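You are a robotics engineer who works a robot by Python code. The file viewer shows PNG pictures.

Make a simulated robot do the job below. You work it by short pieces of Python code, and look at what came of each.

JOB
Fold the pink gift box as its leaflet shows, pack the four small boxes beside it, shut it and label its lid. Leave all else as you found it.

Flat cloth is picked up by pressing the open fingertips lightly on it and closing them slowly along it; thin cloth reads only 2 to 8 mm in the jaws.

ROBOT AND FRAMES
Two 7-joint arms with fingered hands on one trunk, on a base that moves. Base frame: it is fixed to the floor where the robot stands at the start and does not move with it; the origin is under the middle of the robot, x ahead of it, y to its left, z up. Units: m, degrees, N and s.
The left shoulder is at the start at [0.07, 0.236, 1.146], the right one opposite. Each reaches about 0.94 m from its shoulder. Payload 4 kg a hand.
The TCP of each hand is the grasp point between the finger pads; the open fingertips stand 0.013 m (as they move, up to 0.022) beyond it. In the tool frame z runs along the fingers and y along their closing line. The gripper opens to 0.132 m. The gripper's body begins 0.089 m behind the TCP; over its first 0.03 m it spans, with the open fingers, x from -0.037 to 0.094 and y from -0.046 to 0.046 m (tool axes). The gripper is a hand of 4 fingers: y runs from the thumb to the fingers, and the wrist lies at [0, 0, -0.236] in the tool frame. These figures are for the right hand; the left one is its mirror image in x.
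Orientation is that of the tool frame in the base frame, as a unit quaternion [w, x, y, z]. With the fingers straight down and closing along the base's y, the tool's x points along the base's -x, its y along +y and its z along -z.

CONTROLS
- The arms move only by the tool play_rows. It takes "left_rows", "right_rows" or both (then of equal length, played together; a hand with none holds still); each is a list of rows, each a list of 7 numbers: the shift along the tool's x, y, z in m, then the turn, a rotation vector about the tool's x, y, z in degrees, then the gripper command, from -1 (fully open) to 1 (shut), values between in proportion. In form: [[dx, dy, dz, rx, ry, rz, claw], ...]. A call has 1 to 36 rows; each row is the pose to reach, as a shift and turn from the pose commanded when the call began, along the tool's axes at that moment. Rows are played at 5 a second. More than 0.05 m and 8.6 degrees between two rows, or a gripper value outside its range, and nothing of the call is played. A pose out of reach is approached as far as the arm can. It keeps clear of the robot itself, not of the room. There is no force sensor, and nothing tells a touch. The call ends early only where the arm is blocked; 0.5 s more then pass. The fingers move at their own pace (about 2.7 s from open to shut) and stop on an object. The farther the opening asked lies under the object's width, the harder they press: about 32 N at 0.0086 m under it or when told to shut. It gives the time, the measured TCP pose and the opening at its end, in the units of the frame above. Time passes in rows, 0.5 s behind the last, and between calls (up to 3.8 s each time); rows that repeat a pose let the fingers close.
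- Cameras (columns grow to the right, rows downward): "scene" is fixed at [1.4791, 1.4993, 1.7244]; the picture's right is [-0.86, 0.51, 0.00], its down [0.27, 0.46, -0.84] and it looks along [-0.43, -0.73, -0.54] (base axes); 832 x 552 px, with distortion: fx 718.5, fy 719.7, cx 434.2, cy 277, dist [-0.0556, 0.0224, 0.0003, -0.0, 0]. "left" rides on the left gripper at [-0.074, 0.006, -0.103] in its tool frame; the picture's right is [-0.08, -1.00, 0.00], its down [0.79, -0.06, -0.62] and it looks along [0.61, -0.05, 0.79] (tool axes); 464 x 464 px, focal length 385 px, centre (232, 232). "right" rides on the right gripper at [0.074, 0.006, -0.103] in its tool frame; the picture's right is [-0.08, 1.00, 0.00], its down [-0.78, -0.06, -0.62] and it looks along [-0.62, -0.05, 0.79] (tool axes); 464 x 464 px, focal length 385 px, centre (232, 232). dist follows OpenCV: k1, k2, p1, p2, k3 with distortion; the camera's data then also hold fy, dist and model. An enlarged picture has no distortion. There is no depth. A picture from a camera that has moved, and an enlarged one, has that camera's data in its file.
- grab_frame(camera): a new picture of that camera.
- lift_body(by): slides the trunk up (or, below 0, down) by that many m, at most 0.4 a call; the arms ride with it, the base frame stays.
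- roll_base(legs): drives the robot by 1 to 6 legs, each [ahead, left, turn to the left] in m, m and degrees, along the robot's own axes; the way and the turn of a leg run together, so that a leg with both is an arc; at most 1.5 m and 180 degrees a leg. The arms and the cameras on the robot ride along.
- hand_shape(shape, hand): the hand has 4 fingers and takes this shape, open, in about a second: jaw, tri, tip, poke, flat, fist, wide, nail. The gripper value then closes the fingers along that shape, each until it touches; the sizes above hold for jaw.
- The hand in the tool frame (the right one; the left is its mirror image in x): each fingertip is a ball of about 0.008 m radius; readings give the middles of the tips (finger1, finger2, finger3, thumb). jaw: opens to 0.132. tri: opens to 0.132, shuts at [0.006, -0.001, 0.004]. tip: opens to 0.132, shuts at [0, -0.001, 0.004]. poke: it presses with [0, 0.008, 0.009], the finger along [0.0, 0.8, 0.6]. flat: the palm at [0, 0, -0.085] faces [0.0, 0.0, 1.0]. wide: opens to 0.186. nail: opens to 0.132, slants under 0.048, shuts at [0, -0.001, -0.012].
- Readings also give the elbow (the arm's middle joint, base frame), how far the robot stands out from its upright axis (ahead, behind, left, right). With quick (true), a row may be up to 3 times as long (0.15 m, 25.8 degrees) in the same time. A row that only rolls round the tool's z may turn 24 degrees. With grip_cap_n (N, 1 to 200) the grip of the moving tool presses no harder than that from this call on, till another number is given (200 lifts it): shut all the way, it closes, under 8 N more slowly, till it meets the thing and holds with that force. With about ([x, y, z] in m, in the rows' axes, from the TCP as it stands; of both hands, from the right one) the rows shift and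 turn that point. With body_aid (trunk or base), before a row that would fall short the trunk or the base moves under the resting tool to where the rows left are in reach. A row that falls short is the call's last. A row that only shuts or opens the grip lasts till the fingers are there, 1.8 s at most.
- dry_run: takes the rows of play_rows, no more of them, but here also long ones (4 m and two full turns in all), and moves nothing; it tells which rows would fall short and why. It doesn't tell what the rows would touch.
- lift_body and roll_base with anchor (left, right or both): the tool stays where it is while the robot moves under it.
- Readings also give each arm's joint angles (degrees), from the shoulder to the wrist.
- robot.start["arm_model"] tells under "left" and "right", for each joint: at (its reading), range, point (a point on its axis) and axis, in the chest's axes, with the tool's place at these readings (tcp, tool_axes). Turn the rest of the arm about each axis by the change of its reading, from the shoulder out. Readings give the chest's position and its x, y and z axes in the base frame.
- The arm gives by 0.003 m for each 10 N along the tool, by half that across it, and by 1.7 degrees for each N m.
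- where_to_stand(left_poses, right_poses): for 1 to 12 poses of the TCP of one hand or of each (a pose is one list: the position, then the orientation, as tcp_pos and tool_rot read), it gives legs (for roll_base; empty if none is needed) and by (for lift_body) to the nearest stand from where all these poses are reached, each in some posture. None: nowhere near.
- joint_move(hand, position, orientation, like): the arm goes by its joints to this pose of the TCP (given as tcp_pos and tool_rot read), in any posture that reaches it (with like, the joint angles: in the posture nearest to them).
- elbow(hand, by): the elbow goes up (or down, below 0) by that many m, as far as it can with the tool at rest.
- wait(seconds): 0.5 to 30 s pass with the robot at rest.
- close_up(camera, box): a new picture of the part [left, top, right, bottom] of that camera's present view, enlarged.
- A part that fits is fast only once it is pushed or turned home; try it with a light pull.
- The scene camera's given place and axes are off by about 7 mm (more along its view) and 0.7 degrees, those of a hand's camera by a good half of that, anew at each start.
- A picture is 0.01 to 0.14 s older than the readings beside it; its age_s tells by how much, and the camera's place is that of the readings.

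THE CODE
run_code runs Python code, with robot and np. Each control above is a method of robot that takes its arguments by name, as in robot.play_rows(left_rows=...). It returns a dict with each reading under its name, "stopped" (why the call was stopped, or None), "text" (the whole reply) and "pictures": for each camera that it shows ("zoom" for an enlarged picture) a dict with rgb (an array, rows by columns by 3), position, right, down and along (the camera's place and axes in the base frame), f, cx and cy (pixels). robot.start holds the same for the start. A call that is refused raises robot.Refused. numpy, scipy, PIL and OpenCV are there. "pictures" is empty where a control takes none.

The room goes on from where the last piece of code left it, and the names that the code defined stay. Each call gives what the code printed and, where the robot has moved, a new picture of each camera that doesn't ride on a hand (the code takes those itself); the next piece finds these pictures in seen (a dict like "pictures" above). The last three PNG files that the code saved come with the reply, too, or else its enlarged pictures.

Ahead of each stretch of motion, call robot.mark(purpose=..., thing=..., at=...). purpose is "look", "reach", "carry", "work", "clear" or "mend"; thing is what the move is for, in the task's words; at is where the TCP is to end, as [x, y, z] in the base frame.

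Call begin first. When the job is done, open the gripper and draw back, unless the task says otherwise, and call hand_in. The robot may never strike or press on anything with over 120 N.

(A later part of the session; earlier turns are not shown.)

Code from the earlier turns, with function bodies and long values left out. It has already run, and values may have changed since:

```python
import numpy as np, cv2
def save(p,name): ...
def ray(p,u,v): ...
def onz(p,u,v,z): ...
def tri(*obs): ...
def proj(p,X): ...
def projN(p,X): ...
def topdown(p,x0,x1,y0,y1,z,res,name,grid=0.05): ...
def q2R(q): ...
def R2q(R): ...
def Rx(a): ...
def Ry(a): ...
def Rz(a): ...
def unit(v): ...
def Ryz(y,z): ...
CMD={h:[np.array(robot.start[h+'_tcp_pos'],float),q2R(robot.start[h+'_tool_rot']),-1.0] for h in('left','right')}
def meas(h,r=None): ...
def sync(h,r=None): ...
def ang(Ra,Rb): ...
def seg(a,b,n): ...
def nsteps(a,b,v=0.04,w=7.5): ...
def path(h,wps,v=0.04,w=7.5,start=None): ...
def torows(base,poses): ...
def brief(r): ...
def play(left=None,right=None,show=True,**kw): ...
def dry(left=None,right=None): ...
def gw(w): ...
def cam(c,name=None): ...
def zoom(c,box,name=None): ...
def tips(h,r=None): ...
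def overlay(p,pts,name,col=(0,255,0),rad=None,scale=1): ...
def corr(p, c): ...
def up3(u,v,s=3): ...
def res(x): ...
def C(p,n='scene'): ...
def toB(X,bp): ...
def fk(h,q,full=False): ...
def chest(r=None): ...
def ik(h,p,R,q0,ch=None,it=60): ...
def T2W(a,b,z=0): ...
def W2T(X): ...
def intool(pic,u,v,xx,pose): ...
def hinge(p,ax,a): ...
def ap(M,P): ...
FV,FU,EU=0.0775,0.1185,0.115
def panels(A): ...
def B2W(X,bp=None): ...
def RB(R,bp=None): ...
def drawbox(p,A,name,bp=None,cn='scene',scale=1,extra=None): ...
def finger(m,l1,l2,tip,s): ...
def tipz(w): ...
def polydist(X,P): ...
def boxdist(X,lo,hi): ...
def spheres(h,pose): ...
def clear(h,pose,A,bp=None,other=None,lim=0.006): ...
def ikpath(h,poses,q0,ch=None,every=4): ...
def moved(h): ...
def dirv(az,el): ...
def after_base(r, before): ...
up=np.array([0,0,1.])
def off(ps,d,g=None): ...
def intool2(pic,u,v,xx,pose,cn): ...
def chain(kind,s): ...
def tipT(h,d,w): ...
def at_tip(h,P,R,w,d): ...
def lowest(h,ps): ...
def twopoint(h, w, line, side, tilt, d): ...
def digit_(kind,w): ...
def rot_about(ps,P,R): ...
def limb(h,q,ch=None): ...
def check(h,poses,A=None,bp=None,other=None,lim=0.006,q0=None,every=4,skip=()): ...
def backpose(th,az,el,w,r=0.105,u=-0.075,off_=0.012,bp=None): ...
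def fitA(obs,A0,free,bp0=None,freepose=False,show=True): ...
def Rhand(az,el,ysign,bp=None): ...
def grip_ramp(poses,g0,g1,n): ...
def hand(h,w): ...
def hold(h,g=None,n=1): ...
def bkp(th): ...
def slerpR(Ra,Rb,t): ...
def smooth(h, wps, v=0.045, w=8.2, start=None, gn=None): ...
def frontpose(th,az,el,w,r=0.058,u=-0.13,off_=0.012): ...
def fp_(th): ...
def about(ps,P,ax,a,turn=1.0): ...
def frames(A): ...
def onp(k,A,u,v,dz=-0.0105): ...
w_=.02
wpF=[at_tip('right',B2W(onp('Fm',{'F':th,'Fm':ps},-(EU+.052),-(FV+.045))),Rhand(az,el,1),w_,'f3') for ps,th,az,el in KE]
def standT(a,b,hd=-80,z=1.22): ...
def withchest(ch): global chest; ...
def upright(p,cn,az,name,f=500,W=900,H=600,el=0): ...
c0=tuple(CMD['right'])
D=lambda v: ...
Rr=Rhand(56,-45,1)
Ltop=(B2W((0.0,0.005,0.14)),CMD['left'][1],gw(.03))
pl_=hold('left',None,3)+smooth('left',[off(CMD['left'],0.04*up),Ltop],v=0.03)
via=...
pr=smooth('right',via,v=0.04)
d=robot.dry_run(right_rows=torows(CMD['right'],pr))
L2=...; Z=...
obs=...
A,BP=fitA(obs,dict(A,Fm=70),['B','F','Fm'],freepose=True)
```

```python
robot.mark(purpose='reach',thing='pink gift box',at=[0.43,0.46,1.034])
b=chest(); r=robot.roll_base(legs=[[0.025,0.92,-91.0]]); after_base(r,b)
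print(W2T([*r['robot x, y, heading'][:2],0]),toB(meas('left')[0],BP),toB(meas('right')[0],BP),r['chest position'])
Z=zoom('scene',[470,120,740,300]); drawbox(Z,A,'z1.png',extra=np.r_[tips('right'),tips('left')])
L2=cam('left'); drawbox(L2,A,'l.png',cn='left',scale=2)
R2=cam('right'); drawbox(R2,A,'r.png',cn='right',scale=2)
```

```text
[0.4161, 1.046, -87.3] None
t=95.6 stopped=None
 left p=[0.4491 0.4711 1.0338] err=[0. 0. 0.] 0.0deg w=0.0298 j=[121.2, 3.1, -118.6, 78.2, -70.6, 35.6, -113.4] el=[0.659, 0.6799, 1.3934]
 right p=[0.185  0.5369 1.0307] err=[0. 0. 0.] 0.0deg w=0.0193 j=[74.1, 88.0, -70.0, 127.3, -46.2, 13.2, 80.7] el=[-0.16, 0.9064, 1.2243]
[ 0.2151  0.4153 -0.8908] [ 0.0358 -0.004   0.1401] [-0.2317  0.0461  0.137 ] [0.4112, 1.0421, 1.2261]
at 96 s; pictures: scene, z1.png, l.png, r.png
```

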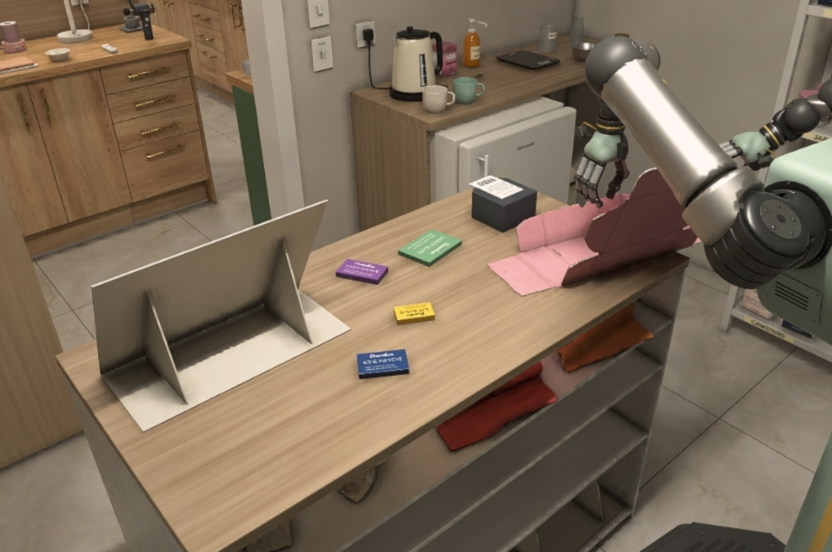

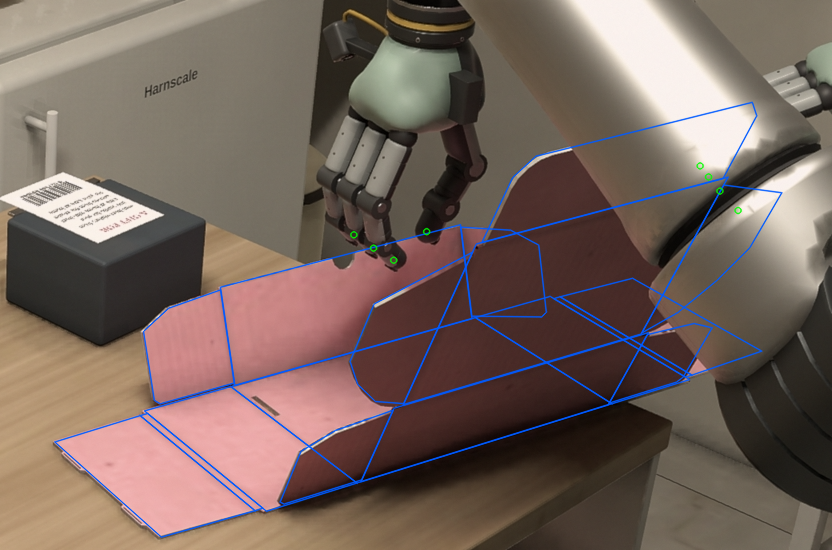

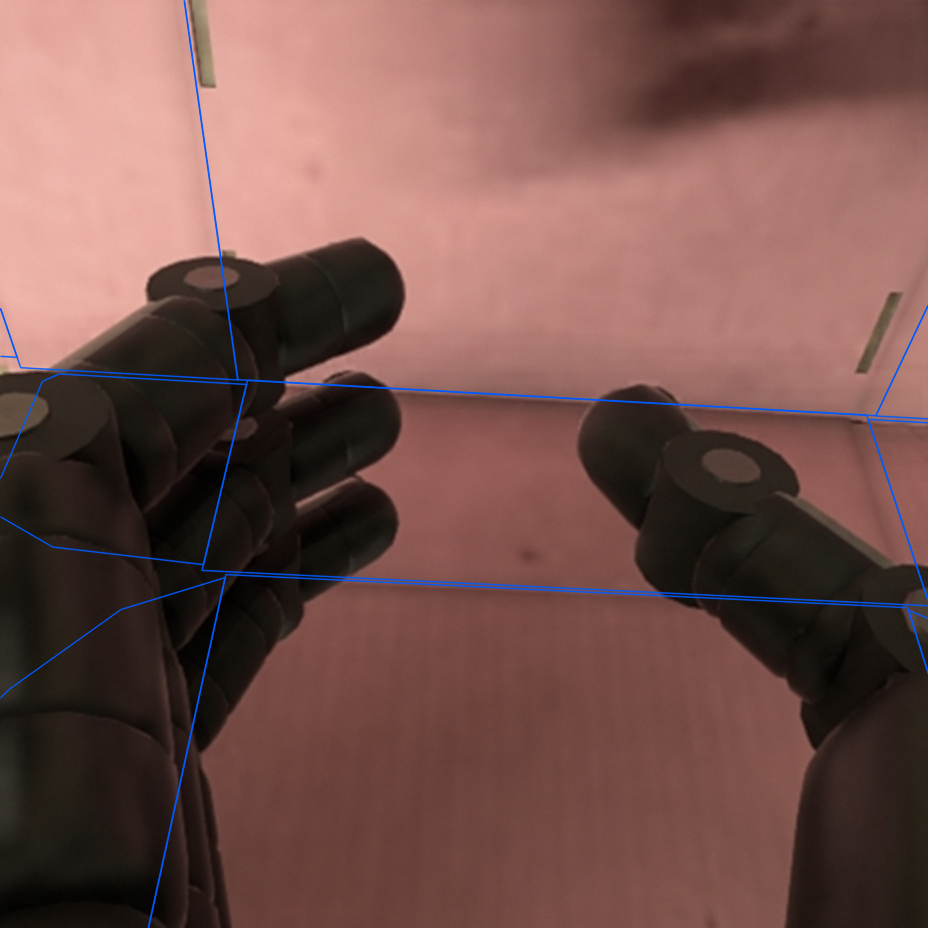

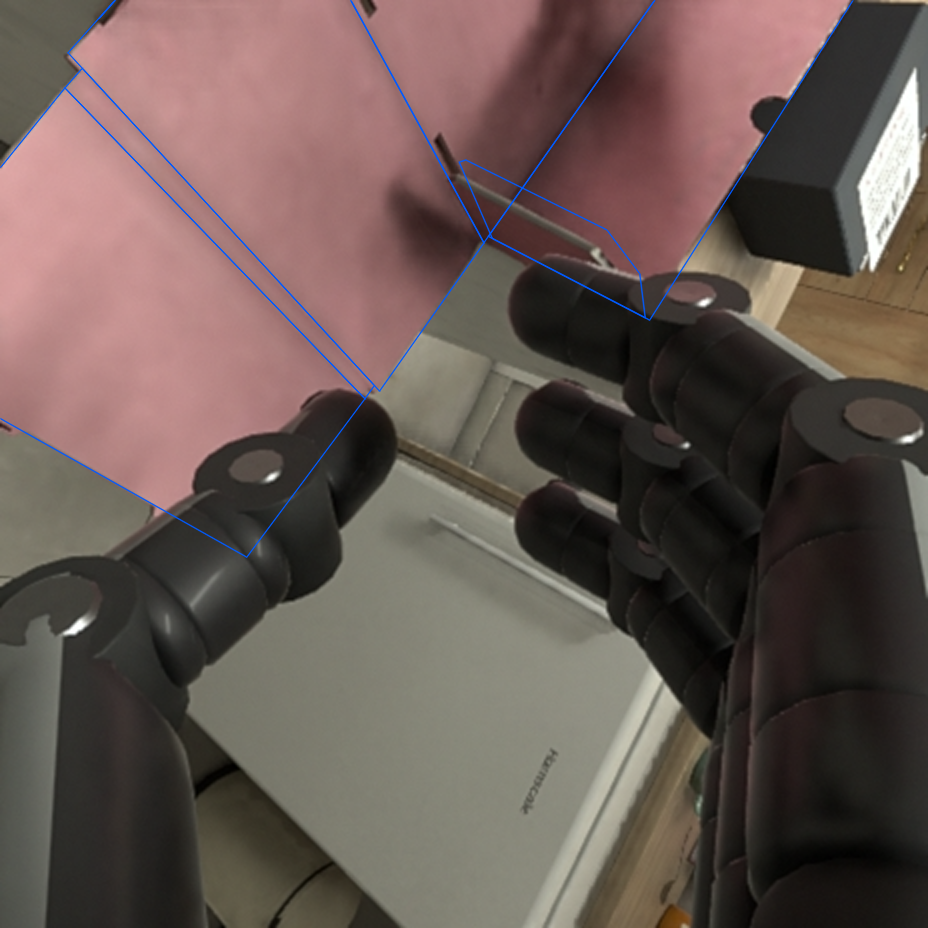

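```python
A['Fm']=70
wH=.08
RH=RB(twopoint('left',wH,(0,1,0),(1,0,0),20,'f1')); holdL=at_tip('left',B2W((0.075,0.04,0.008)),RH,wH,'f1')
print(toB(holdL[0]+RH@tipT('left','t',wH),BP))
pl_=smooth('left',[(B2W((0.05,-0.005,0.10)),slerpR(CMD['left'][1],RH,.85),gw(wH)),off(holdL,0.012*up)])+[off(holdL,z*up) for z in(0.003,-0.002,-0.004)]
check('left',pl_,A,lim=0.008,skip=('f1tip/fl','thtip/fl','f1tip/ta','thtip/ta','f2tip/fl','f2tip/ta','f3tip/fl'))
KB2=[(-18,71,-30,-28,'f3'),(8,75,-28,-30,'f3'),(40,82,-22,-32,'f3'),(70,82,-12,-34,'f3'),(97,76,0,-38,'f1'),(122,70,12,-42,'f1'),(148,66,24,-44,'f1')]
wpB=[at_tip('right',B2W(onp('Bm',{'B':th,'Bm':ps},-(EU+.054),(FV+.042))),Rhand(az,el,1),.02,d_) for ps,th,az,el,d_ in KB2]
prV=smooth('right',[off(wpB[0],D((-0.065,-0.02,0.04))),off(wpB[0],D((-0.04,0.005,0.005))),wpB[0]],v=0.04)
q=check('right',prV,A,lim=0.01,every=3)
prB=smooth('right',wpB[1:],v=0.02,start=wpB[0]); n=len(prB)
def earang(ps,d_):
    return None
q=check('right',wpB,[dict(A,B=k[1],Bm=max(k[0],0)) for k in KB2],lim=0.008,q0=q,every=1,other=holdL)
```

```text
[ 0.075  -0.0602  0.008 ]
l 0 [ 120    4 -118   76  -72   36 -108]  []
l 4 [ 114    8 -112   73  -75   36  -82]  []
l 8 [ 107   16 -104   76  -75   30  -51]  []
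l 12 [ 94  25 -99  81 -68  18 -23]  []
l 15 [  93   24 -100   81  -66   17  -23]  []
r 0 [ 69  94 -75 132 -35  11  77]  []
r 3 [ 55  99 -94 136  -3   9  58]  []
r 5 [ 54  90 -97 138   1  -2  56]  []
r 0 [ 54  90 -97 138   1  -2  56]  []
r 1 [ 58  89 -93 135  -8   1  61]  ['f3/Bm 0', 'f3tip/Bm 2']
r 2 [ 63  84 -88 127 -18   8  63]  ['f3/Bm 5', 'f3tip/Bm 2']
r 3 [ 67  76 -86 118 -29  17  60]  ['f2tip/Bm 6', 'f3/Bm 6', 'f3tip/Bm 2', 'f1/Wm 5']
r 4 [ 75  62 -85 101 -45  28  51]  ['f1/Bm 6', 'f1tip/Bm 2', 'f2tip/Bm 6']
r 5 [ 82  53 -88  94 -55  33  43]  ['f1/Bm 8', 'f1tip/Bm 3']
r 6 [ 86  45 -92  89 -61  37  34]  ['f1tip/Bm 3']
at 96 s; pictures: none, as the robot has not moved
```

```python
robot.mark(purpose='reach',thing='pink gift box back ear',at=wpB[0][0].tolist())
n=len(pl_); prV=smooth('right',[off(wpB[0],D((-0.065,-0.02,0.04))),off(wpB[0],D((-0.04,0.005,0.005))),wpB[0]],v=0.017)
r=play(left=pl_,right=prV); print([toB(t,BP) for t in tips('left')],[toB(t,BP) for t in tips('right')])
L2=cam('left'); drawbox(L2,A,'l.png',cn='left',scale=2,extra=tips('right'))
R2=cam('right'); drawbox(R2,A,'r.png',cn='right',scale=2)
```

```text
t=99.2 stopped=None
 left p=[0.4814 0.4603 0.9109] err=[ 2.8 -1.   5.1] 0.6deg w=0.0774 j=[96.8, 24.2, -104.6, 82.7, -62.3, 19.3, -20.2] el=[0.7833, 0.6642, 1.2592]
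 right p=[0.2584 0.6292 0.9107] err=[-1.1 -0.1 -0.5] 0.2deg w=0.0193 j=[52.9, 90.5, -96.2, 137.7, 0.8, -1.7, 55.9] el=[-0.164, 0.9289, 1.2077]
[array([0.0771, 0.0394, 0.0095]), array([0.0566, 0.0337, 0.0159]), array([0.0355, 0.0276, 0.0235]), array([ 0.0787, -0.0602,  0.0109])] [array([-0.1415,  0.1567,  0.0305]), array([-0.152 ,  0.1355,  0.0316]), array([-0.1639,  0.1154,  0.03  ]), array([-0.1695,  0.1452, -0.0014])]
at 99 s; pictures: scene, l.png, r.png
```

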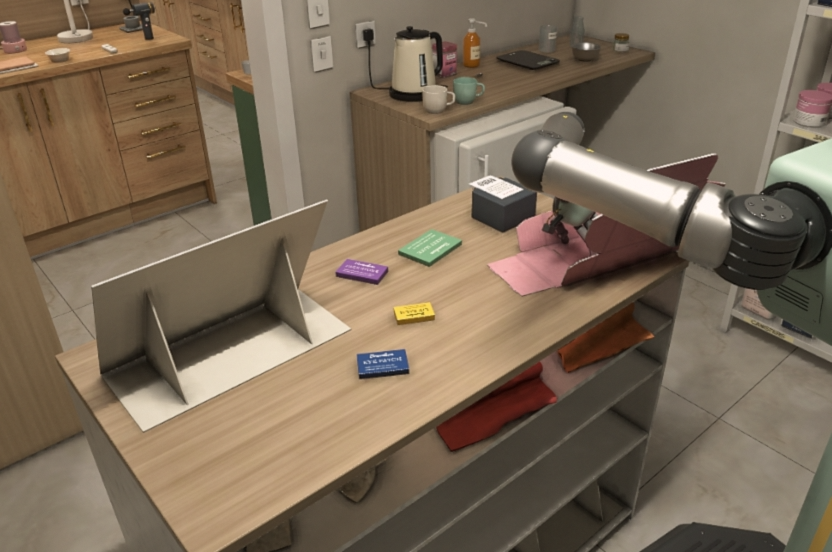

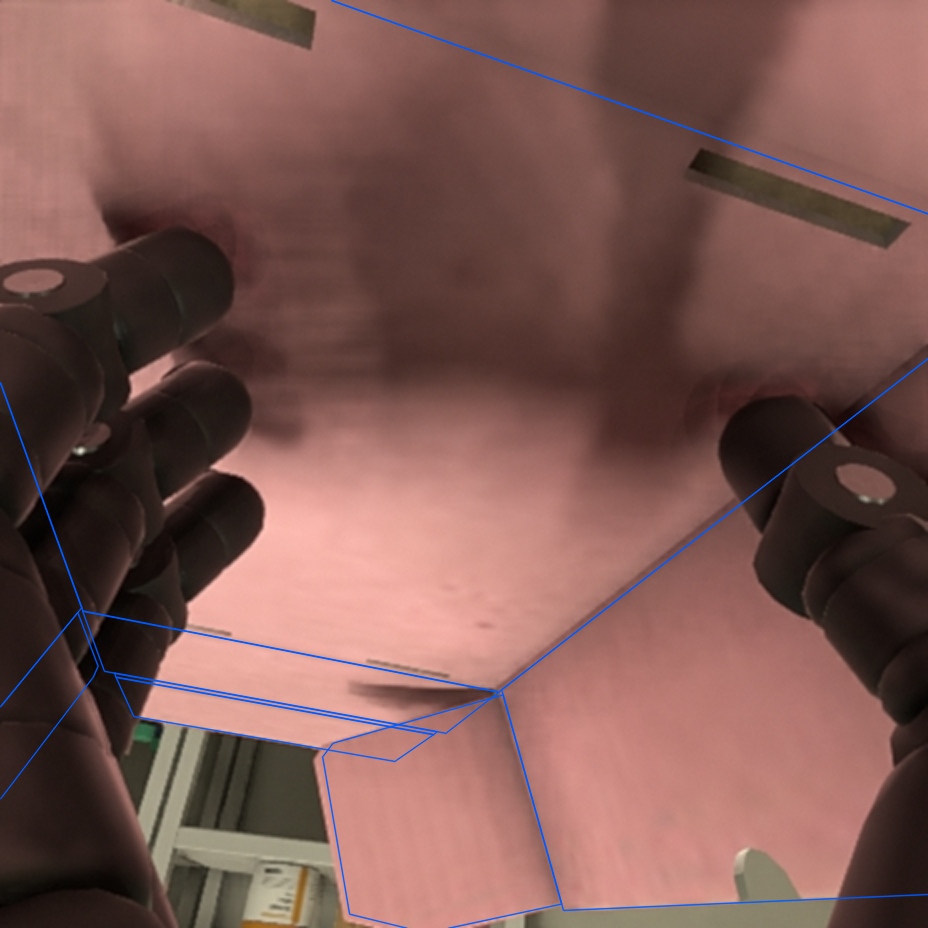

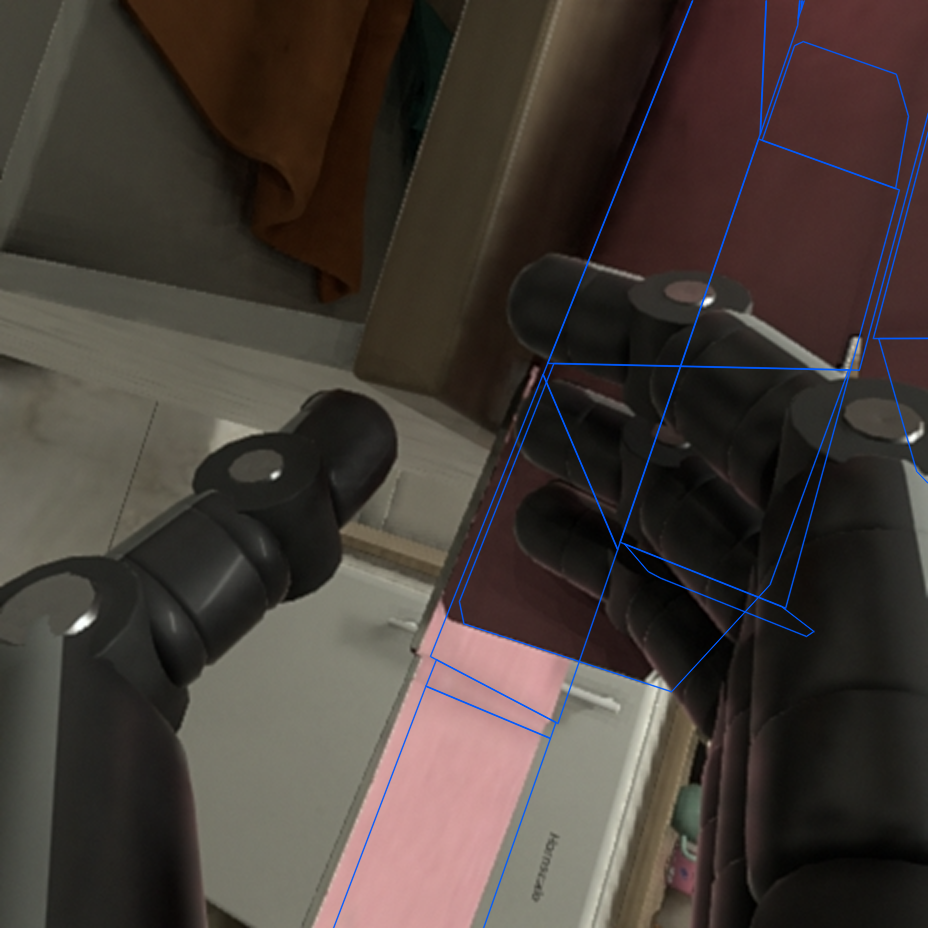

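```python
wpB=[at_tip('right',B2W(onp('Bm',{'B':th,'Bm':ps},-(EU+.054),(FV+.047))),Rhand(az,el,1),.02,d_) for ps,th,az,el,d_ in KB2]
prB=smooth('right',wpB[1:],v=0.022)
for i,ps in enumerate(prB):
    c=[s for s in clear('right',ps,dict(A,B=78),lim=0.008) if '/Bm' not in s]
    if c: print(i,c)
robot.mark(purpose='work',thing='pink gift box back ear',at=prB[-1][0].tolist())
r=play(right=prB+[prB[-1]]*5)
R2=cam('right'); drawbox(R2,dict(A,B=66,Bm=148),'r.png',cn='right',scale=2)
L2=cam('left'); drawbox(L2,dict(A,B=66,Bm=148),'l.png',cn='left',scale=2)
```

```text
3 ['f1/Wm 4']
t=102.9 stopped=None
 left p=[0.4826 0.4601 0.911 ] err=[ 4.  -1.2  5.2] 0.9deg w=0.0784 j=[97.6, 24.3, -105.3, 83.3, -61.9, 19.5, -19.5] el=[0.783, 0.6658, 1.2569]
 right p=[0.3366 0.5147 0.9433] err=[ 1.  -1.9  0.9] 0.2deg w=0.0193 j=[87.4, 45.5, -94.0, 90.2, -59.8, 38.5, 34.8] el=[-0.0338, 0.6899, 1.2101]
at 103 s; pictures: scene, r.png, l.png
```

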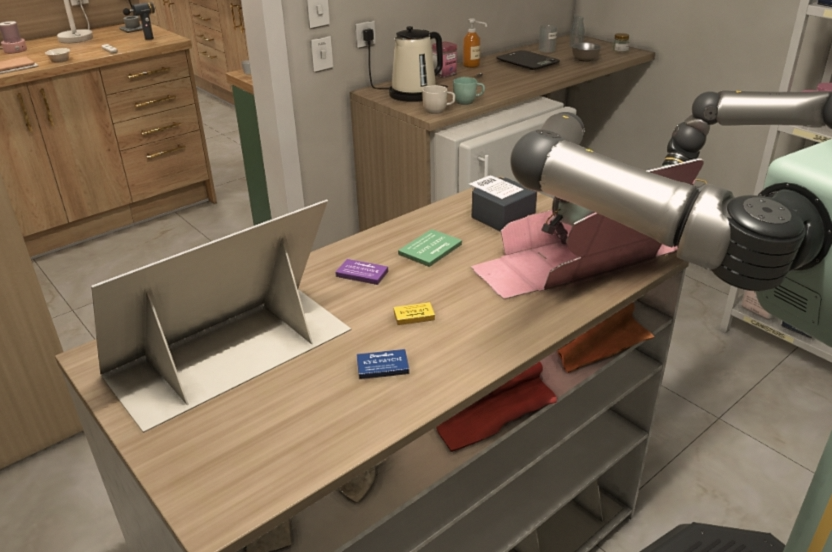

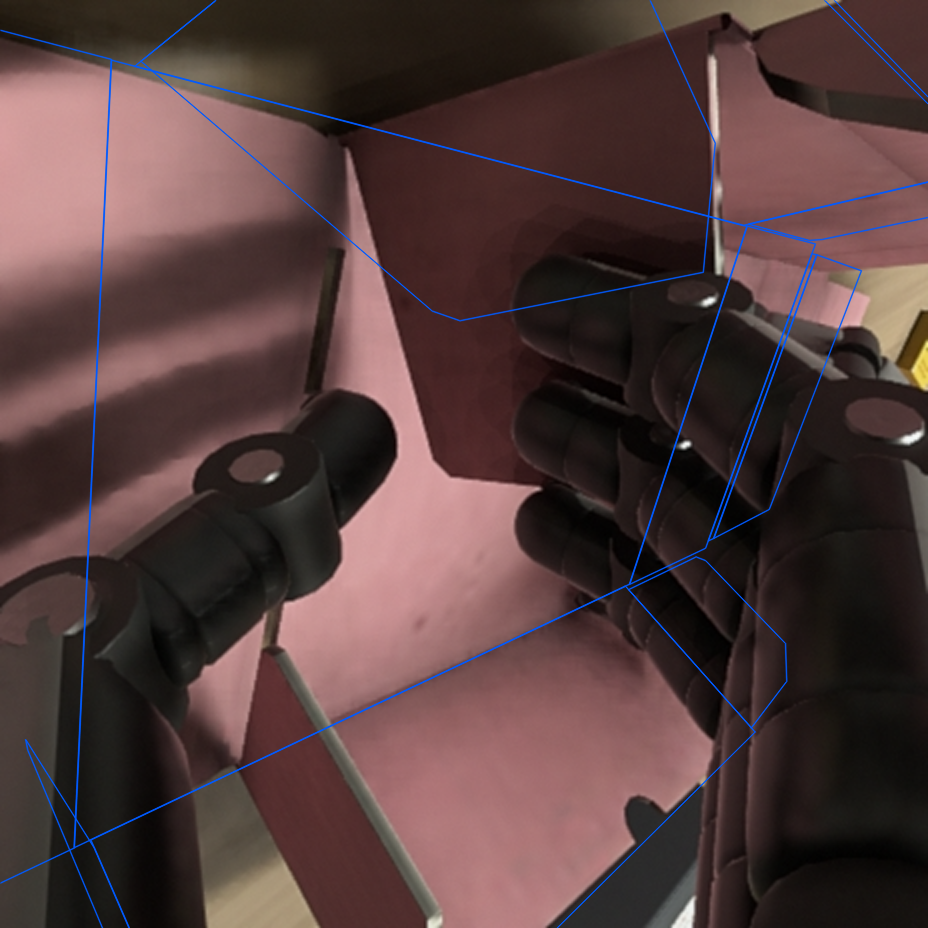

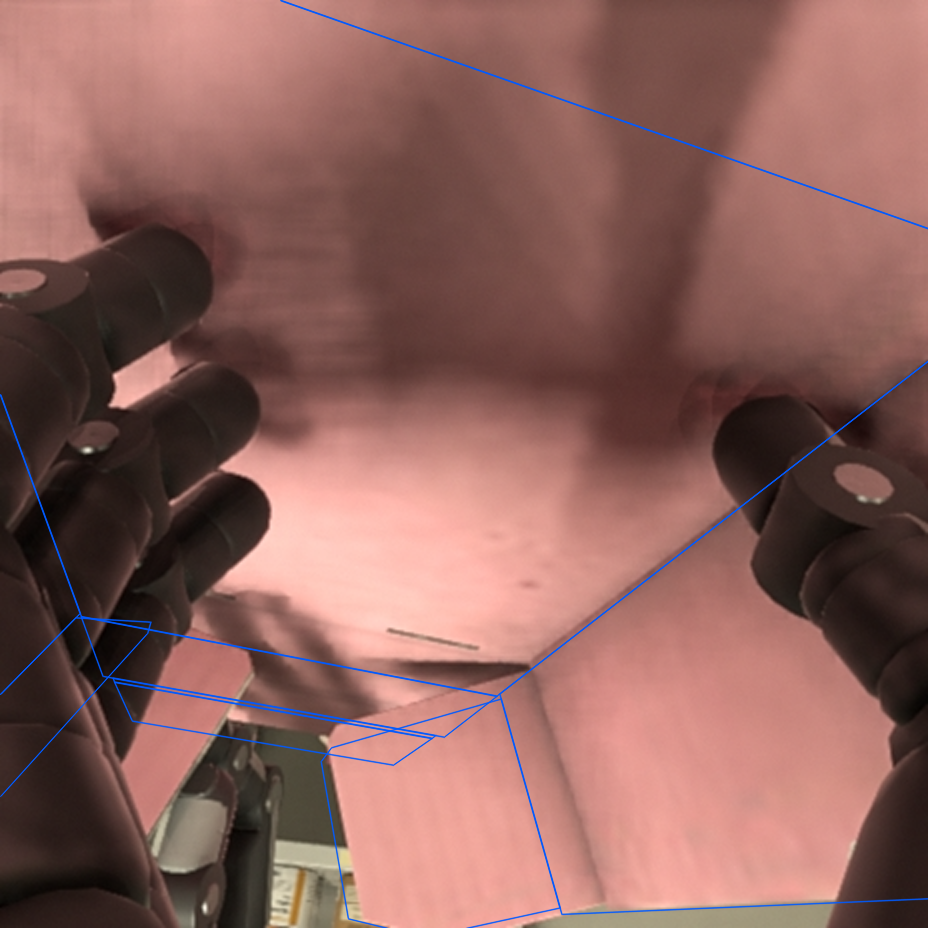

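```python
Z=zoom('scene',[462,190,600,305],'z1.png')
obs=[('right',R2,'floor',0,*up3(236,767,2)),('right',R2,'floor',3,*up3(335,135,2)),('right',R2,'Bm',1,*up3(434,460,2)),('right',R2,'Bm',2,*up3(452,476,2)),('right',R2,'B',3,*up3(722,18,2)),
('left',L2,'floor',0,*up3(529,667,2)),('left',L2,'F',3,*up3(607,903,2)),('left',L2,'Fm',2,*up3(326,742,2)),('left',L2,'Bm',2,*up3(252,675,2)),('scene',seen['scene'],'Ip',1,472,268),('scene',seen['scene'],'Ip',2,504,298)]
A2,BP2=fitA(obs,dict(A,Bm=115),['B','F','Fm','Bm'],freepose=True)
print(toB(BP2[:3],BP),W2T(BP2[:3]),[toB(t,BP2) for t in tips('right')],[toB(t,BP2) for t in tips('left')])
print(clear('right',(*meas('right'),CMD['right'][2]),A2,BP2,lim=0.012)); print(clear('left',(*meas('left'),CMD['left'][2]),A2,BP2,lim=0.012))
drawbox(R2,A2,'r.png',bp=BP2,cn='right',scale=2)
```

```text
{'B': 72.4, 'F': 69.3, 'Fm': 75.8, 'Bm': 108.6} [ 0.4529  0.4714  0.8937 -3.8359] res mm [-1.2  4.1 -2.8 -1.3 -0.3 -1.5 -0.4  0.1  5.3 -0.5  2.1  0.5  1.7  2.4  2.8 -1.6  2.4 -0.5 -2.7 -1.6  1.4  3.2]
[ 0.0396 -0.0035  0.    ] [ 0.1515 -0.157   0.0029] [array([-0.1133,  0.0633,  0.059 ]), array([-0.1045,  0.0415,  0.0591]), array([-0.0941,  0.0207,  0.0584]), array([-0.1286,  0.0305,  0.0336])] [array([0.0382, 0.0459, 0.0087]), array([0.0182, 0.0351, 0.0162]), array([-0.0024,  0.0297,  0.0235]), array([ 0.0407, -0.0562,  0.0109])]
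['f1/Bm 4', 'f1tip/Bm 1', 'f2/Bm 1', 'f2tip/Bm -2', 'f3/Bm 2', 'f3tip/Bm -4']
['f1tip/floor 1', 'f2tip/floor 8', 'thtip/floor 2', 'f1tip/table 3', 'f2tip/table 11', 'thtip/table 5']
at 103 s; pictures: z1.png, r.png
```

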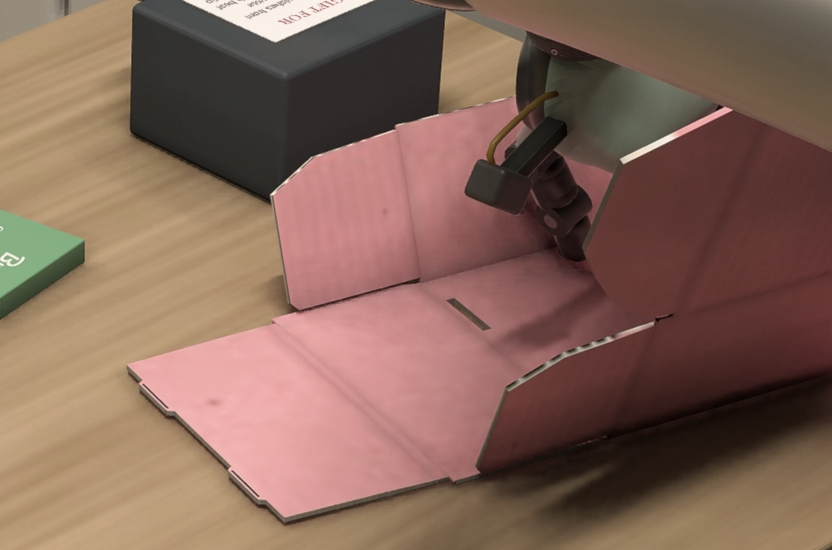

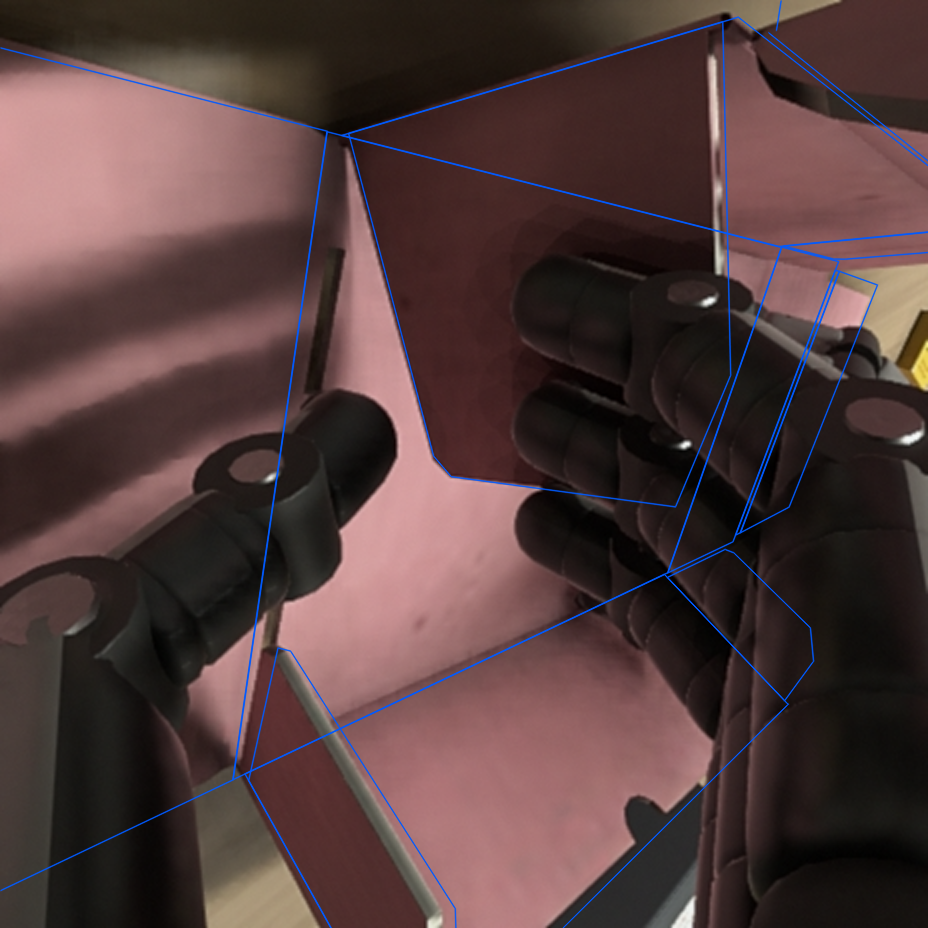

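```python
A,BP=A2,BP2
A,BP=fitA(obs[:-2]+[('scene',Z,'Ip',1,127,366),('scene',Z,'Ip',2,285,518),('scene',Z,'Op',1,271,319),('scene',Z,'Op',2,456,480),('scene',Z,'Fp',3,273,194),('scene',Z,'Fp',5,399,127),('scene',Z,'Wp',4,622,161),('scene',Z,'Bp',3,507,388)],A,['B','F','Fm','Bm'],freepose=True)
z0=meas('left')[0]
robot.mark(purpose='mend',thing='pink gift box floor',at=(CMD['left'][0]-0.004*up).tolist())
r=play(left=[off(CMD['left'],-0.002*up),off(CMD['left'],-0.004*up)]); print(meas('left')[0]-z0,[toB(t,BP) for t in tips('left')],r['left_fingertips'])
```

```text
{'B': 71.5, 'F': 70.3, 'Fm': 74.4, 'Bm': 108.4} [ 0.4528  0.4706  0.8937 -3.9838] res mm [-1.5  4.7 -2.7 -0.3  0.4 -0.6  0.4  1.   5.3 -2.3  2.3  0.6  1.1  2.7  3.  -2.1  2.4  0.3 -0.6  1.3  0.6  1.8  0.   0.4 -0.1  0.6 -0.6  0.1 -0.9
  0.7 -1.3 -2.3  0.8 -0.3]
t=103.7 stopped=None
 left p=[0.4824 0.4601 0.9108] err=[ 3.8 -1.2  9. ] 1.1deg w=0.0792 j=[97.5, 24.2, -105.2, 83.3, -61.7, 19.0, -19.3] el=[0.7835, 0.6649, 1.2608]
 right p=[0.337  0.5152 0.9435] err=[ 1.4 -1.4  1.1] 0.2deg w=0.0191 j=[87.4, 45.5, -94.0, 90.0, -59.8, 38.5, 34.7] el=[-0.03, 0.6931, 1.2101]
[-0.0002  0.     -0.0002] [array([0.0377, 0.0463, 0.0094]), array([0.018 , 0.037 , 0.0157]), array([-0.0033,  0.0321,  0.0232]), array([ 0.0408, -0.0553,  0.0108])] [[-0.0227, 0.0508, 0.004], [-0.0004, 0.0468, 0.0049], [0.0227, 0.0475, 0.0051], [-0.0002, -0.0484, 0.0029]]
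at 104 s; pictures: scene
```

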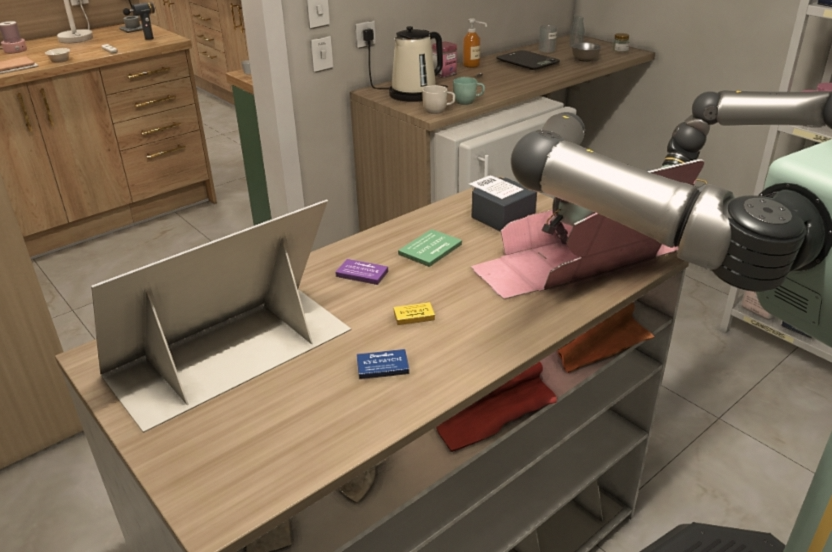

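```python
KB3=[(118,70,28,-44),(134,68,34,-44),(150,66,40,-44)]
wp=[at_tip('right',B2W(onp('Bm',{'B':th,'Bm':ps},-(EU+.054),(FV+.045))),Rhand(az,el,1),.02,'f1') for ps,th,az,el in KB3]
prB=smooth('right',wp,v=0.012); Lm=(*meas('left'),CMD['left'][2])
check('right',prB,dict(A,B=74,Bm=150),other=Lm,lim=0.015,every=1,skip=('f1/Bm','f1tip/Bm','f2/Bm','f2tip/Bm'))
robot.mark(purpose='work',thing='pink gift box back ear',at=prB[-1][0].tolist())
r=play(right=prB+[prB[-1]]*6)
R2=cam('right'); drawbox(R2,dict(A,B=66,Bm=148),'r.png',cn='right',scale=2)
```

```text
r 0 [ 88  43 -95  86 -61  40  32]  []
r 1 [ 89  40 -97  82 -62  42  30]  ['th/Fm 11']
r 2 [ 90  37 -98  79 -63  44  28]  ['th/Fm 5']
r 3 [  91   34 -100   77  -64   46   25]  ['th/Fm 2', 'palm/Fm 15']
r 4 [  92   31 -102   75  -65   48   22]  ['th/Fm 4', 'palm/Fm 5']
r 5 [  93   28 -104   73  -65   50   19]  ['th/Fm 7', 'palm/Fm 1']
t=107.0 stopped=None
 left p=[0.4824 0.4596 0.9109] err=[ 3.8 -1.7  9.1] 1.1deg w=0.0795 j=[97.6, 24.2, -105.3, 83.3, -61.8, 19.1, -19.3] el=[0.7813, 0.6654, 1.2586]
 right p=[0.386  0.5088 0.9407] err=[ 1.6 -1.5  0.7] 0.2deg w=0.0198 j=[92.6, 28.5, -103.0, 73.7, -65.8, 49.9, 18.6] el=[0.0582, 0.637, 1.2326]
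at 107 s; pictures: scene, r.png
```

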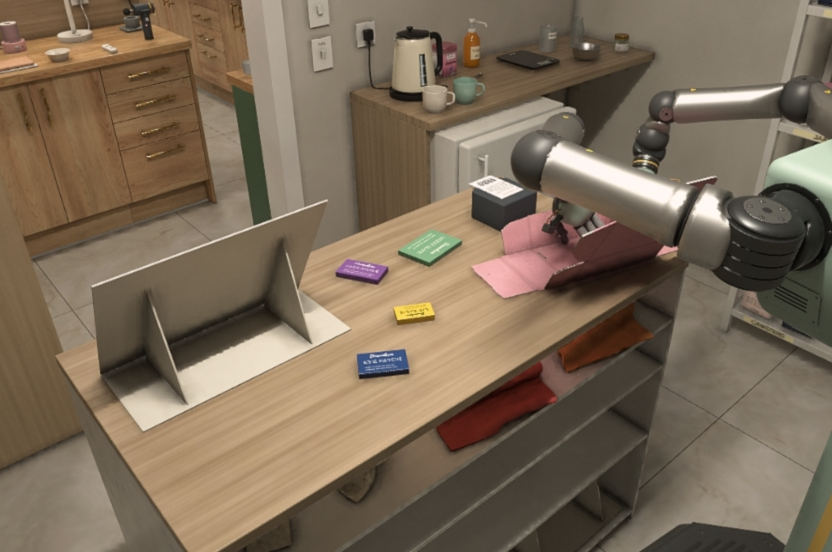

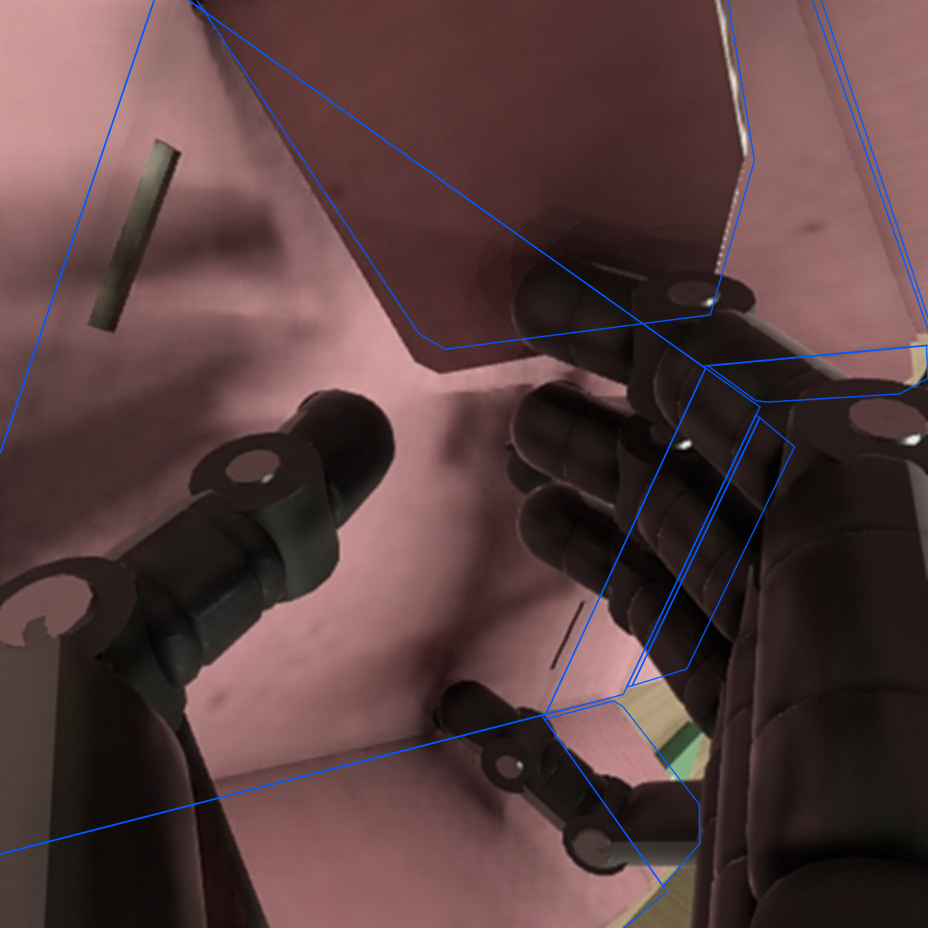

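```python
def sidepose(h,Pf,el,w,az=0,v0=-0.02):
    # fingers' middle tip at (|u|,z); hand points into the box
    s=-1 if h=='right' else 1; a=az if h=='right' else 180-az
    return at_tip(h,B2W((s*Pf[0],v0,Pf[1])),Rhand(a,el,1),w,'f')
def raise_keys(h,v0=-0.02,w=.068):
    K=[]
    for ph,az in((-9,-14),(3,-14),(20,-12),(40,-8),(60,-4),(76,0),(88,0)):
        P=onp('Op',{'Op':ph},FU+0.136,0,-0.0125); K.append((sidepose(h,(P[0],P[2]),-2,w,az,v0),{'O':max(ph,0)}))
    return K
def rollpose(h,Pf,Pt,v0=-0.02):
    d=np.array(Pf)-Pt; w=np.linalg.norm(d)-0.0175; el=-np.degrees(np.arctan2(-d[0],d[1])); return sidepose(h,Pf,el,w,0,v0),w,el
def roll_keys(h,v0=-0.02):
    K=[]
    for S,I,d,zt in((10,10,.054,.050),(22,22,.054,.050),(34,36,.054,.050),(45,50,.053,.048),(52,66,.052,.045),(58,82,.050,.041),(64,94,.048,.037)):
        P=onp('Ip',{'Op':90,'Sp':S,'Ip':I},.203+d,0,-0.0115); ps,w,el=rollpose(h,(P[0],P[2]),np.array([FU+0.0125,zt]),v0); K.append((ps,{'O':90,'S':S,'I':I})); print(S+I,np.round(P,3),'w %.3f el %.0f'%(w,el))
    return K
def AA(A,d,e): return dict(A,**{k+e:v for k,v in d.items()})
A.update(Bm=76,Fm=76,B=66,F=69)
K1=raise_keys('right'); K2=roll_keys('right'); st=K1[0][0]
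via=[wp[0],off(wp[0],D((-0.06,0.004,0.005))),(B2W((-0.27,0.02,0.06)),Rhand(5,-28,1),gw(.04)),off(st,D((-0.06,0.015,0.055))),off(st,D((-0.05,0.012,0.0))),st]
prV=smooth('right',via,v=0.04); print(len(prV))
q=check('right',prV,A,other=Lm,lim=0.008,every=4)
q=check('right',[k[0] for k in K1+K2],[AA(dict(A,Bm=88,Fm=88),k[1],'m') for k in K1+K2],other=Lm,lim=0.006,every=1,q0=q)
```

```text
20 [0.11  0.    0.139] w 0.074 el -13
44 [0.087 0.    0.131] w 0.075 el -29
70 [0.068 0.    0.113] w 0.071 el -45
95 [0.06  0.    0.089] w 0.065 el -60
118 [0.062 0.    0.068] w 0.055 el -72
140 [0.072 0.    0.05 ] w 0.042 el -81
158 [0.084 0.    0.041] w 0.030 el -86
14
r 0 [ 90  34 -99  76 -64  46  25]  ['th/Fm 1']
r 1 [ 90  40 -97  80 -64  44  27]  ['f1/Bm 4', 'f1tip/Bm 6', 'thtip/Bm -0']
r 2 [ 91  44 -99  81 -66  46  24]  ['f2/Bm 7', 'f2tip/Bm 1']
r 4 [ 85  58 -94  86 -60  48  27]  []
r 8 [ 57  74 -81  87 -22  58  45]  []
r 12 [ 33  58 -72  67   7  66  54]  []
r 13 [ 35  56 -73  69   6  61  54]  []
r 0 [ 35  56 -73  69   6  61  54]  []
r 1 [ 36  60 -72  74   5  59  55]  ['f1/Im -4', 'f1tip/Im 1', 'f2/Im -4', 'f2tip/Im 1', 'f3/Im -4', 'f3tip/Im 1']
r 2 [ 39  63 -72  80   2  58  57]  ['f1/Im -0', 'f1tip/Im 2', 'f2/Im 2', 'f2tip/Im 4', 'f3/Im 3', 'f3tip/Im 5']
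r 3 [ 45  65 -74  84  -3  58  57]  ['f1tip/Im 2', 'f2tip/Im 4']
r 4 [ 51  63 -75  86  -8  57  58]  ['f1tip/Im 3', 'f2tip/Im 5', 'f3tip/Im 6']
r 5 [ 56  60 -76  86 -11  57  57]  ['f1tip/Im 5', 'f2tip/Im 5', 'f3tip/Im 5']
r 6 [ 56  58 -76  88 -12  53  58]  ['f1tip/Im 5', 'f2tip/Im 5', 'f3tip/Im 5']
r 7 [ 66  58 -81  93 -22  43  57]  ['thtip/Om 5', 'f1tip/Im 3', 'f2tip/Im 3', 'f3tip/Im 3']
r 8 [ 78  56 -85  96 -36  33  58]  ['thtip/Om 6', 'f1tip/Im 4', 'f2tip/Im 4', 'f3tip/Im 4']
r 9 [ 88  49 -89  96 -51  23  61]  ['thtip/Fm 6', 'thtip/Om 5', 'f1tip/Im 4', 'f2tip/Im 4', 'f3tip/Im 4']
r 10 [ 94  40 -93  94 -62  17  65]  ['thtip/Om 5', 'f1tip/Im 3', 'f2tip/Im 3', 'f3tip/Im 3']
r 11 [ 98  32 -97  89 -70  15  67]  ['thtip/Fm 6', 'thtip/Om 5', 'f1tip/Im 4', 'f2tip/Im 4', 'f3tip/Im 4']
r 12 [ 100   25 -101   85  -76   13   68]  ['thtip/Fm 5', 'thtip/Om 4', 'f1tip/Im 4', 'f2tip/Im 4', 'f3tip/Im 4']
r 13 [ 101   22 -103   83  -78   13   68]  ['thtip/Om 5', 'f1tip/Im 3', 'f2tip/Im 3', 'f3tip/Im 3']
at 107 s; pictures: none, as the robot has not moved
```

```python
robot.mark(purpose='reach',thing='pink gift box side wall',at=st[0].tolist())
r=play(right=prV); print([toB(t,BP) for t in tips('right')])
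R2=cam('right'); drawbox(R2,A,'r.png',cn='right',scale=2)
L2=cam('left'); drawbox(L2,A,'l.png',cn='left',scale=2)
Z=zoom('scene',[462,150,732,330]); drawbox(Z,A,'z1.png')
```

```text
t=110.3 stopped=None
 left p=[0.4821 0.4597 0.911 ] err=[ 3.5 -1.6  9.2] 1.2deg w=0.0800 j=[97.5, 24.1, -105.3, 83.1, -61.8, 19.1, -19.4] el=[0.7813, 0.6654, 1.2586]
 right p=[0.1928 0.4702 0.8145] err=[-2.2  0.1 -3.8] 0.3deg w=0.0665 j=[33.4, 55.5, -70.4, 68.4, 2.7, 61.8, 51.1] el=[-0.0821, 0.8234, 1.0462]
[array([-0.2479,  0.0023, -0.0387]), array([-0.2534, -0.0207, -0.0376]), array([-0.2594, -0.042 , -0.0381]), array([-0.2566, -0.0182, -0.1222])]
at 110 s; pictures: scene, r.png, l.png, z1.png
```

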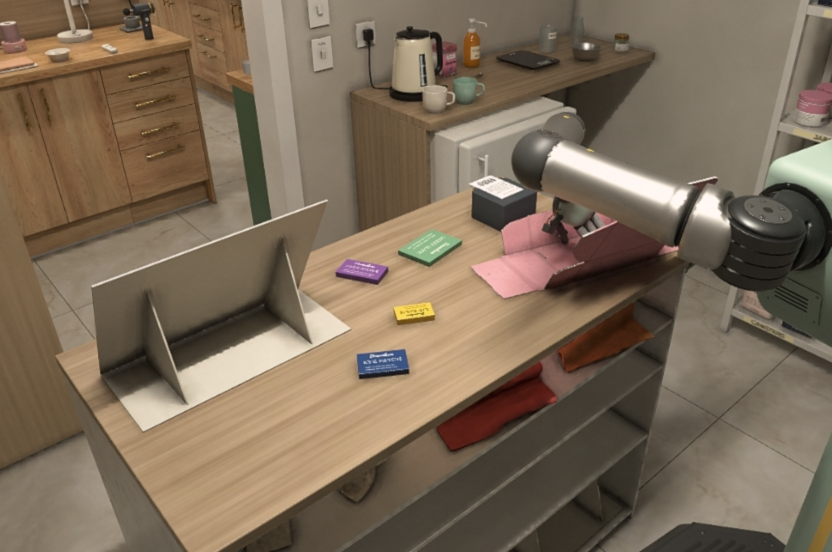

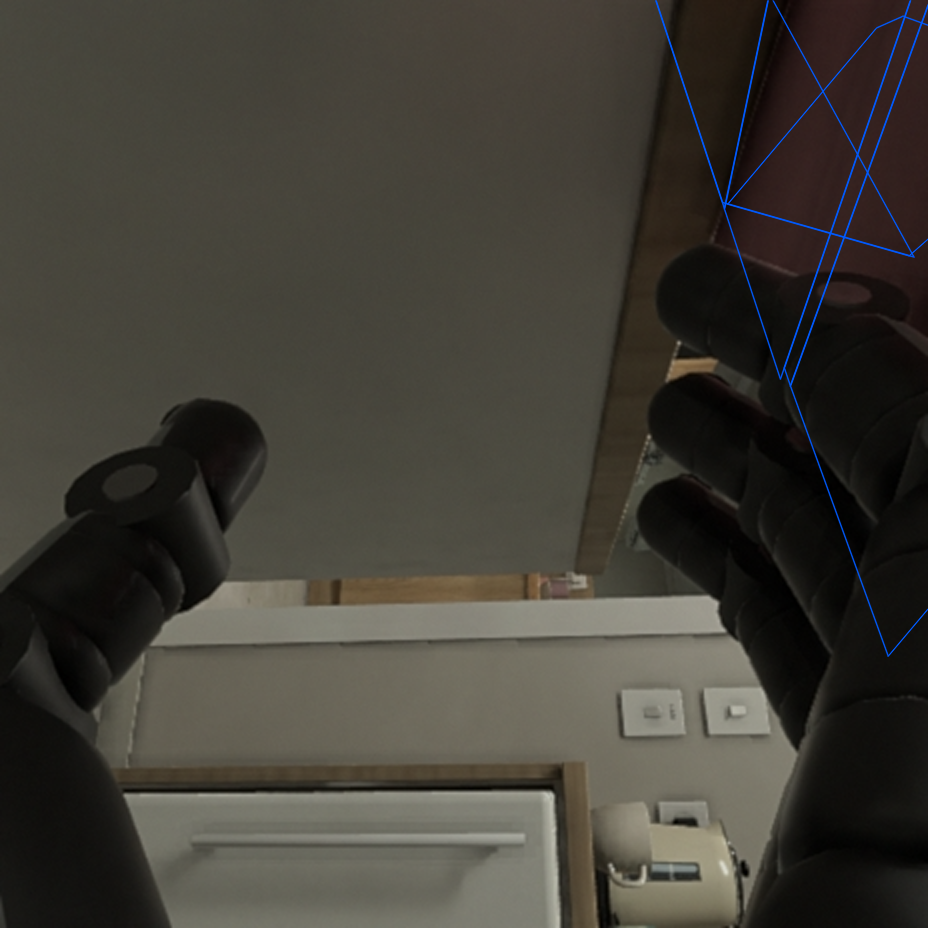

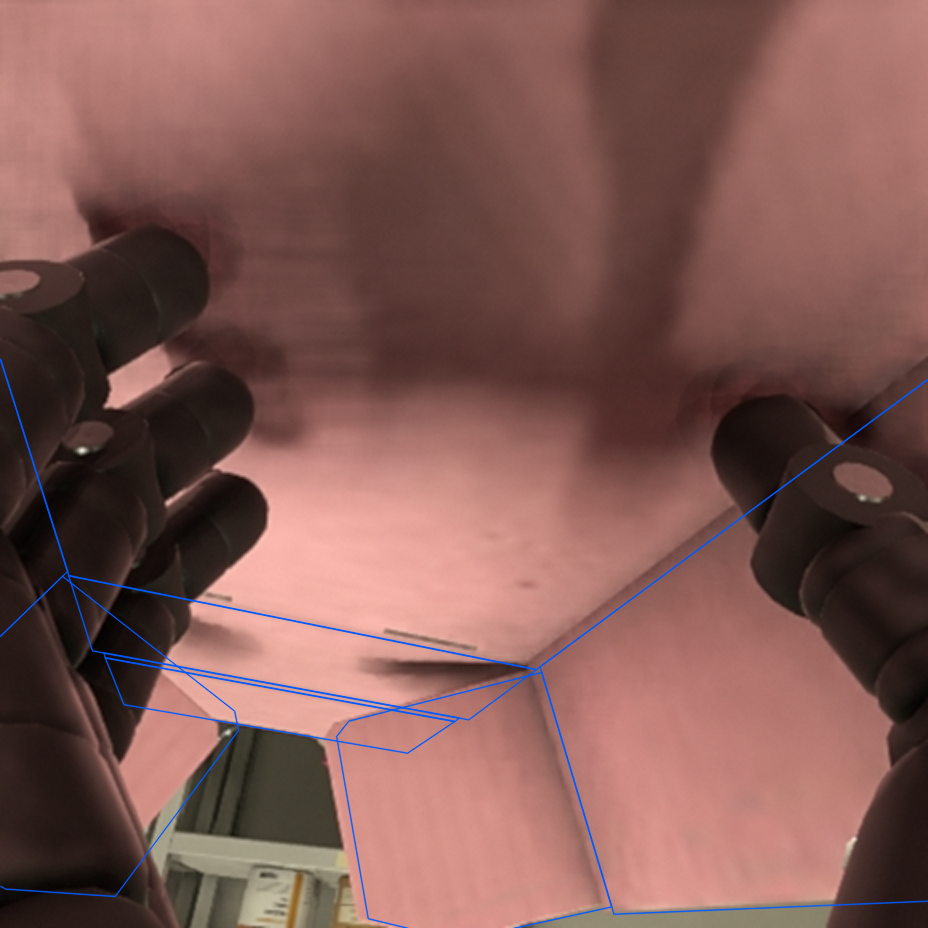

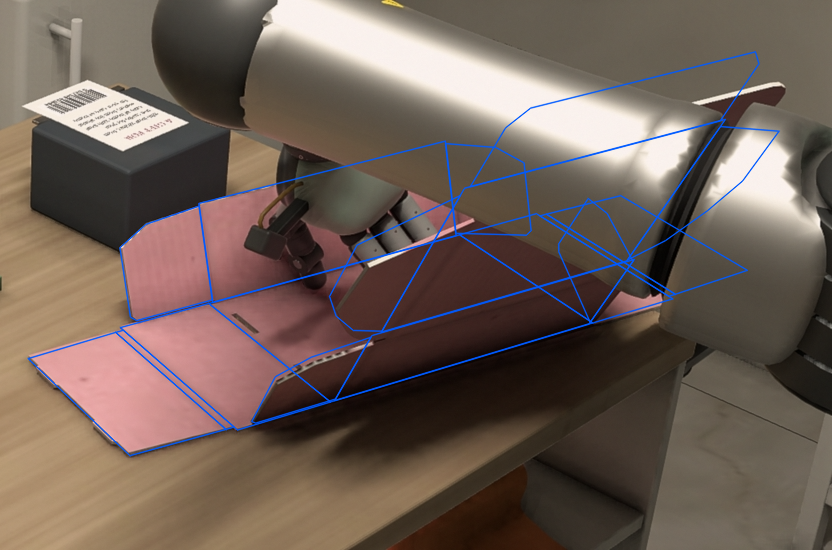

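```python
A['B']=60
pr=smooth('right',[k[0] for k in K1[1:]],v=0.02); print(len(pr))
robot.mark(purpose='work',thing='pink gift box side wall',at=pr[-1][0].tolist())
r=play(right=pr); print([toB(t,BP) for t in tips('right')])
A.update(Om=88,Fm=88,Bm=88)
R2=cam('right'); drawbox(R2,A,'r.png',cn='right',scale=2)
L2=cam('left'); drawbox(L2,A,'l.png',cn='left',scale=2)
Z=zoom('scene',[462,150,732,330]); drawbox(Z,A,'z1.png')
```

```text
12
t=113.1 stopped=None
 left p=[0.4812 0.4589 0.9106] err=[ 2.6 -2.4  8.8] 1.2deg w=0.0794 j=[97.4, 24.1, -105.4, 83.1, -61.6, 19.0, -19.5] el=[0.7823, 0.6638, 1.2615]
 right p=[0.3093 0.4596 0.9877] err=[-0.3 -0.9  0.3] 0.3deg w=0.0669 j=[54.8, 57.9, -73.9, 88.2, -12.7, 53.2, 57.2] el=[-0.0897, 0.7761, 1.1123]
[array([-0.1358,  0.0017,  0.1356]), array([-0.1361, -0.0215,  0.1356]), array([-0.1367, -0.0437,  0.1352]), array([-0.1398, -0.0202,  0.051 ])]
at 113 s; pictures: scene, r.png, l.png, z1.png
```

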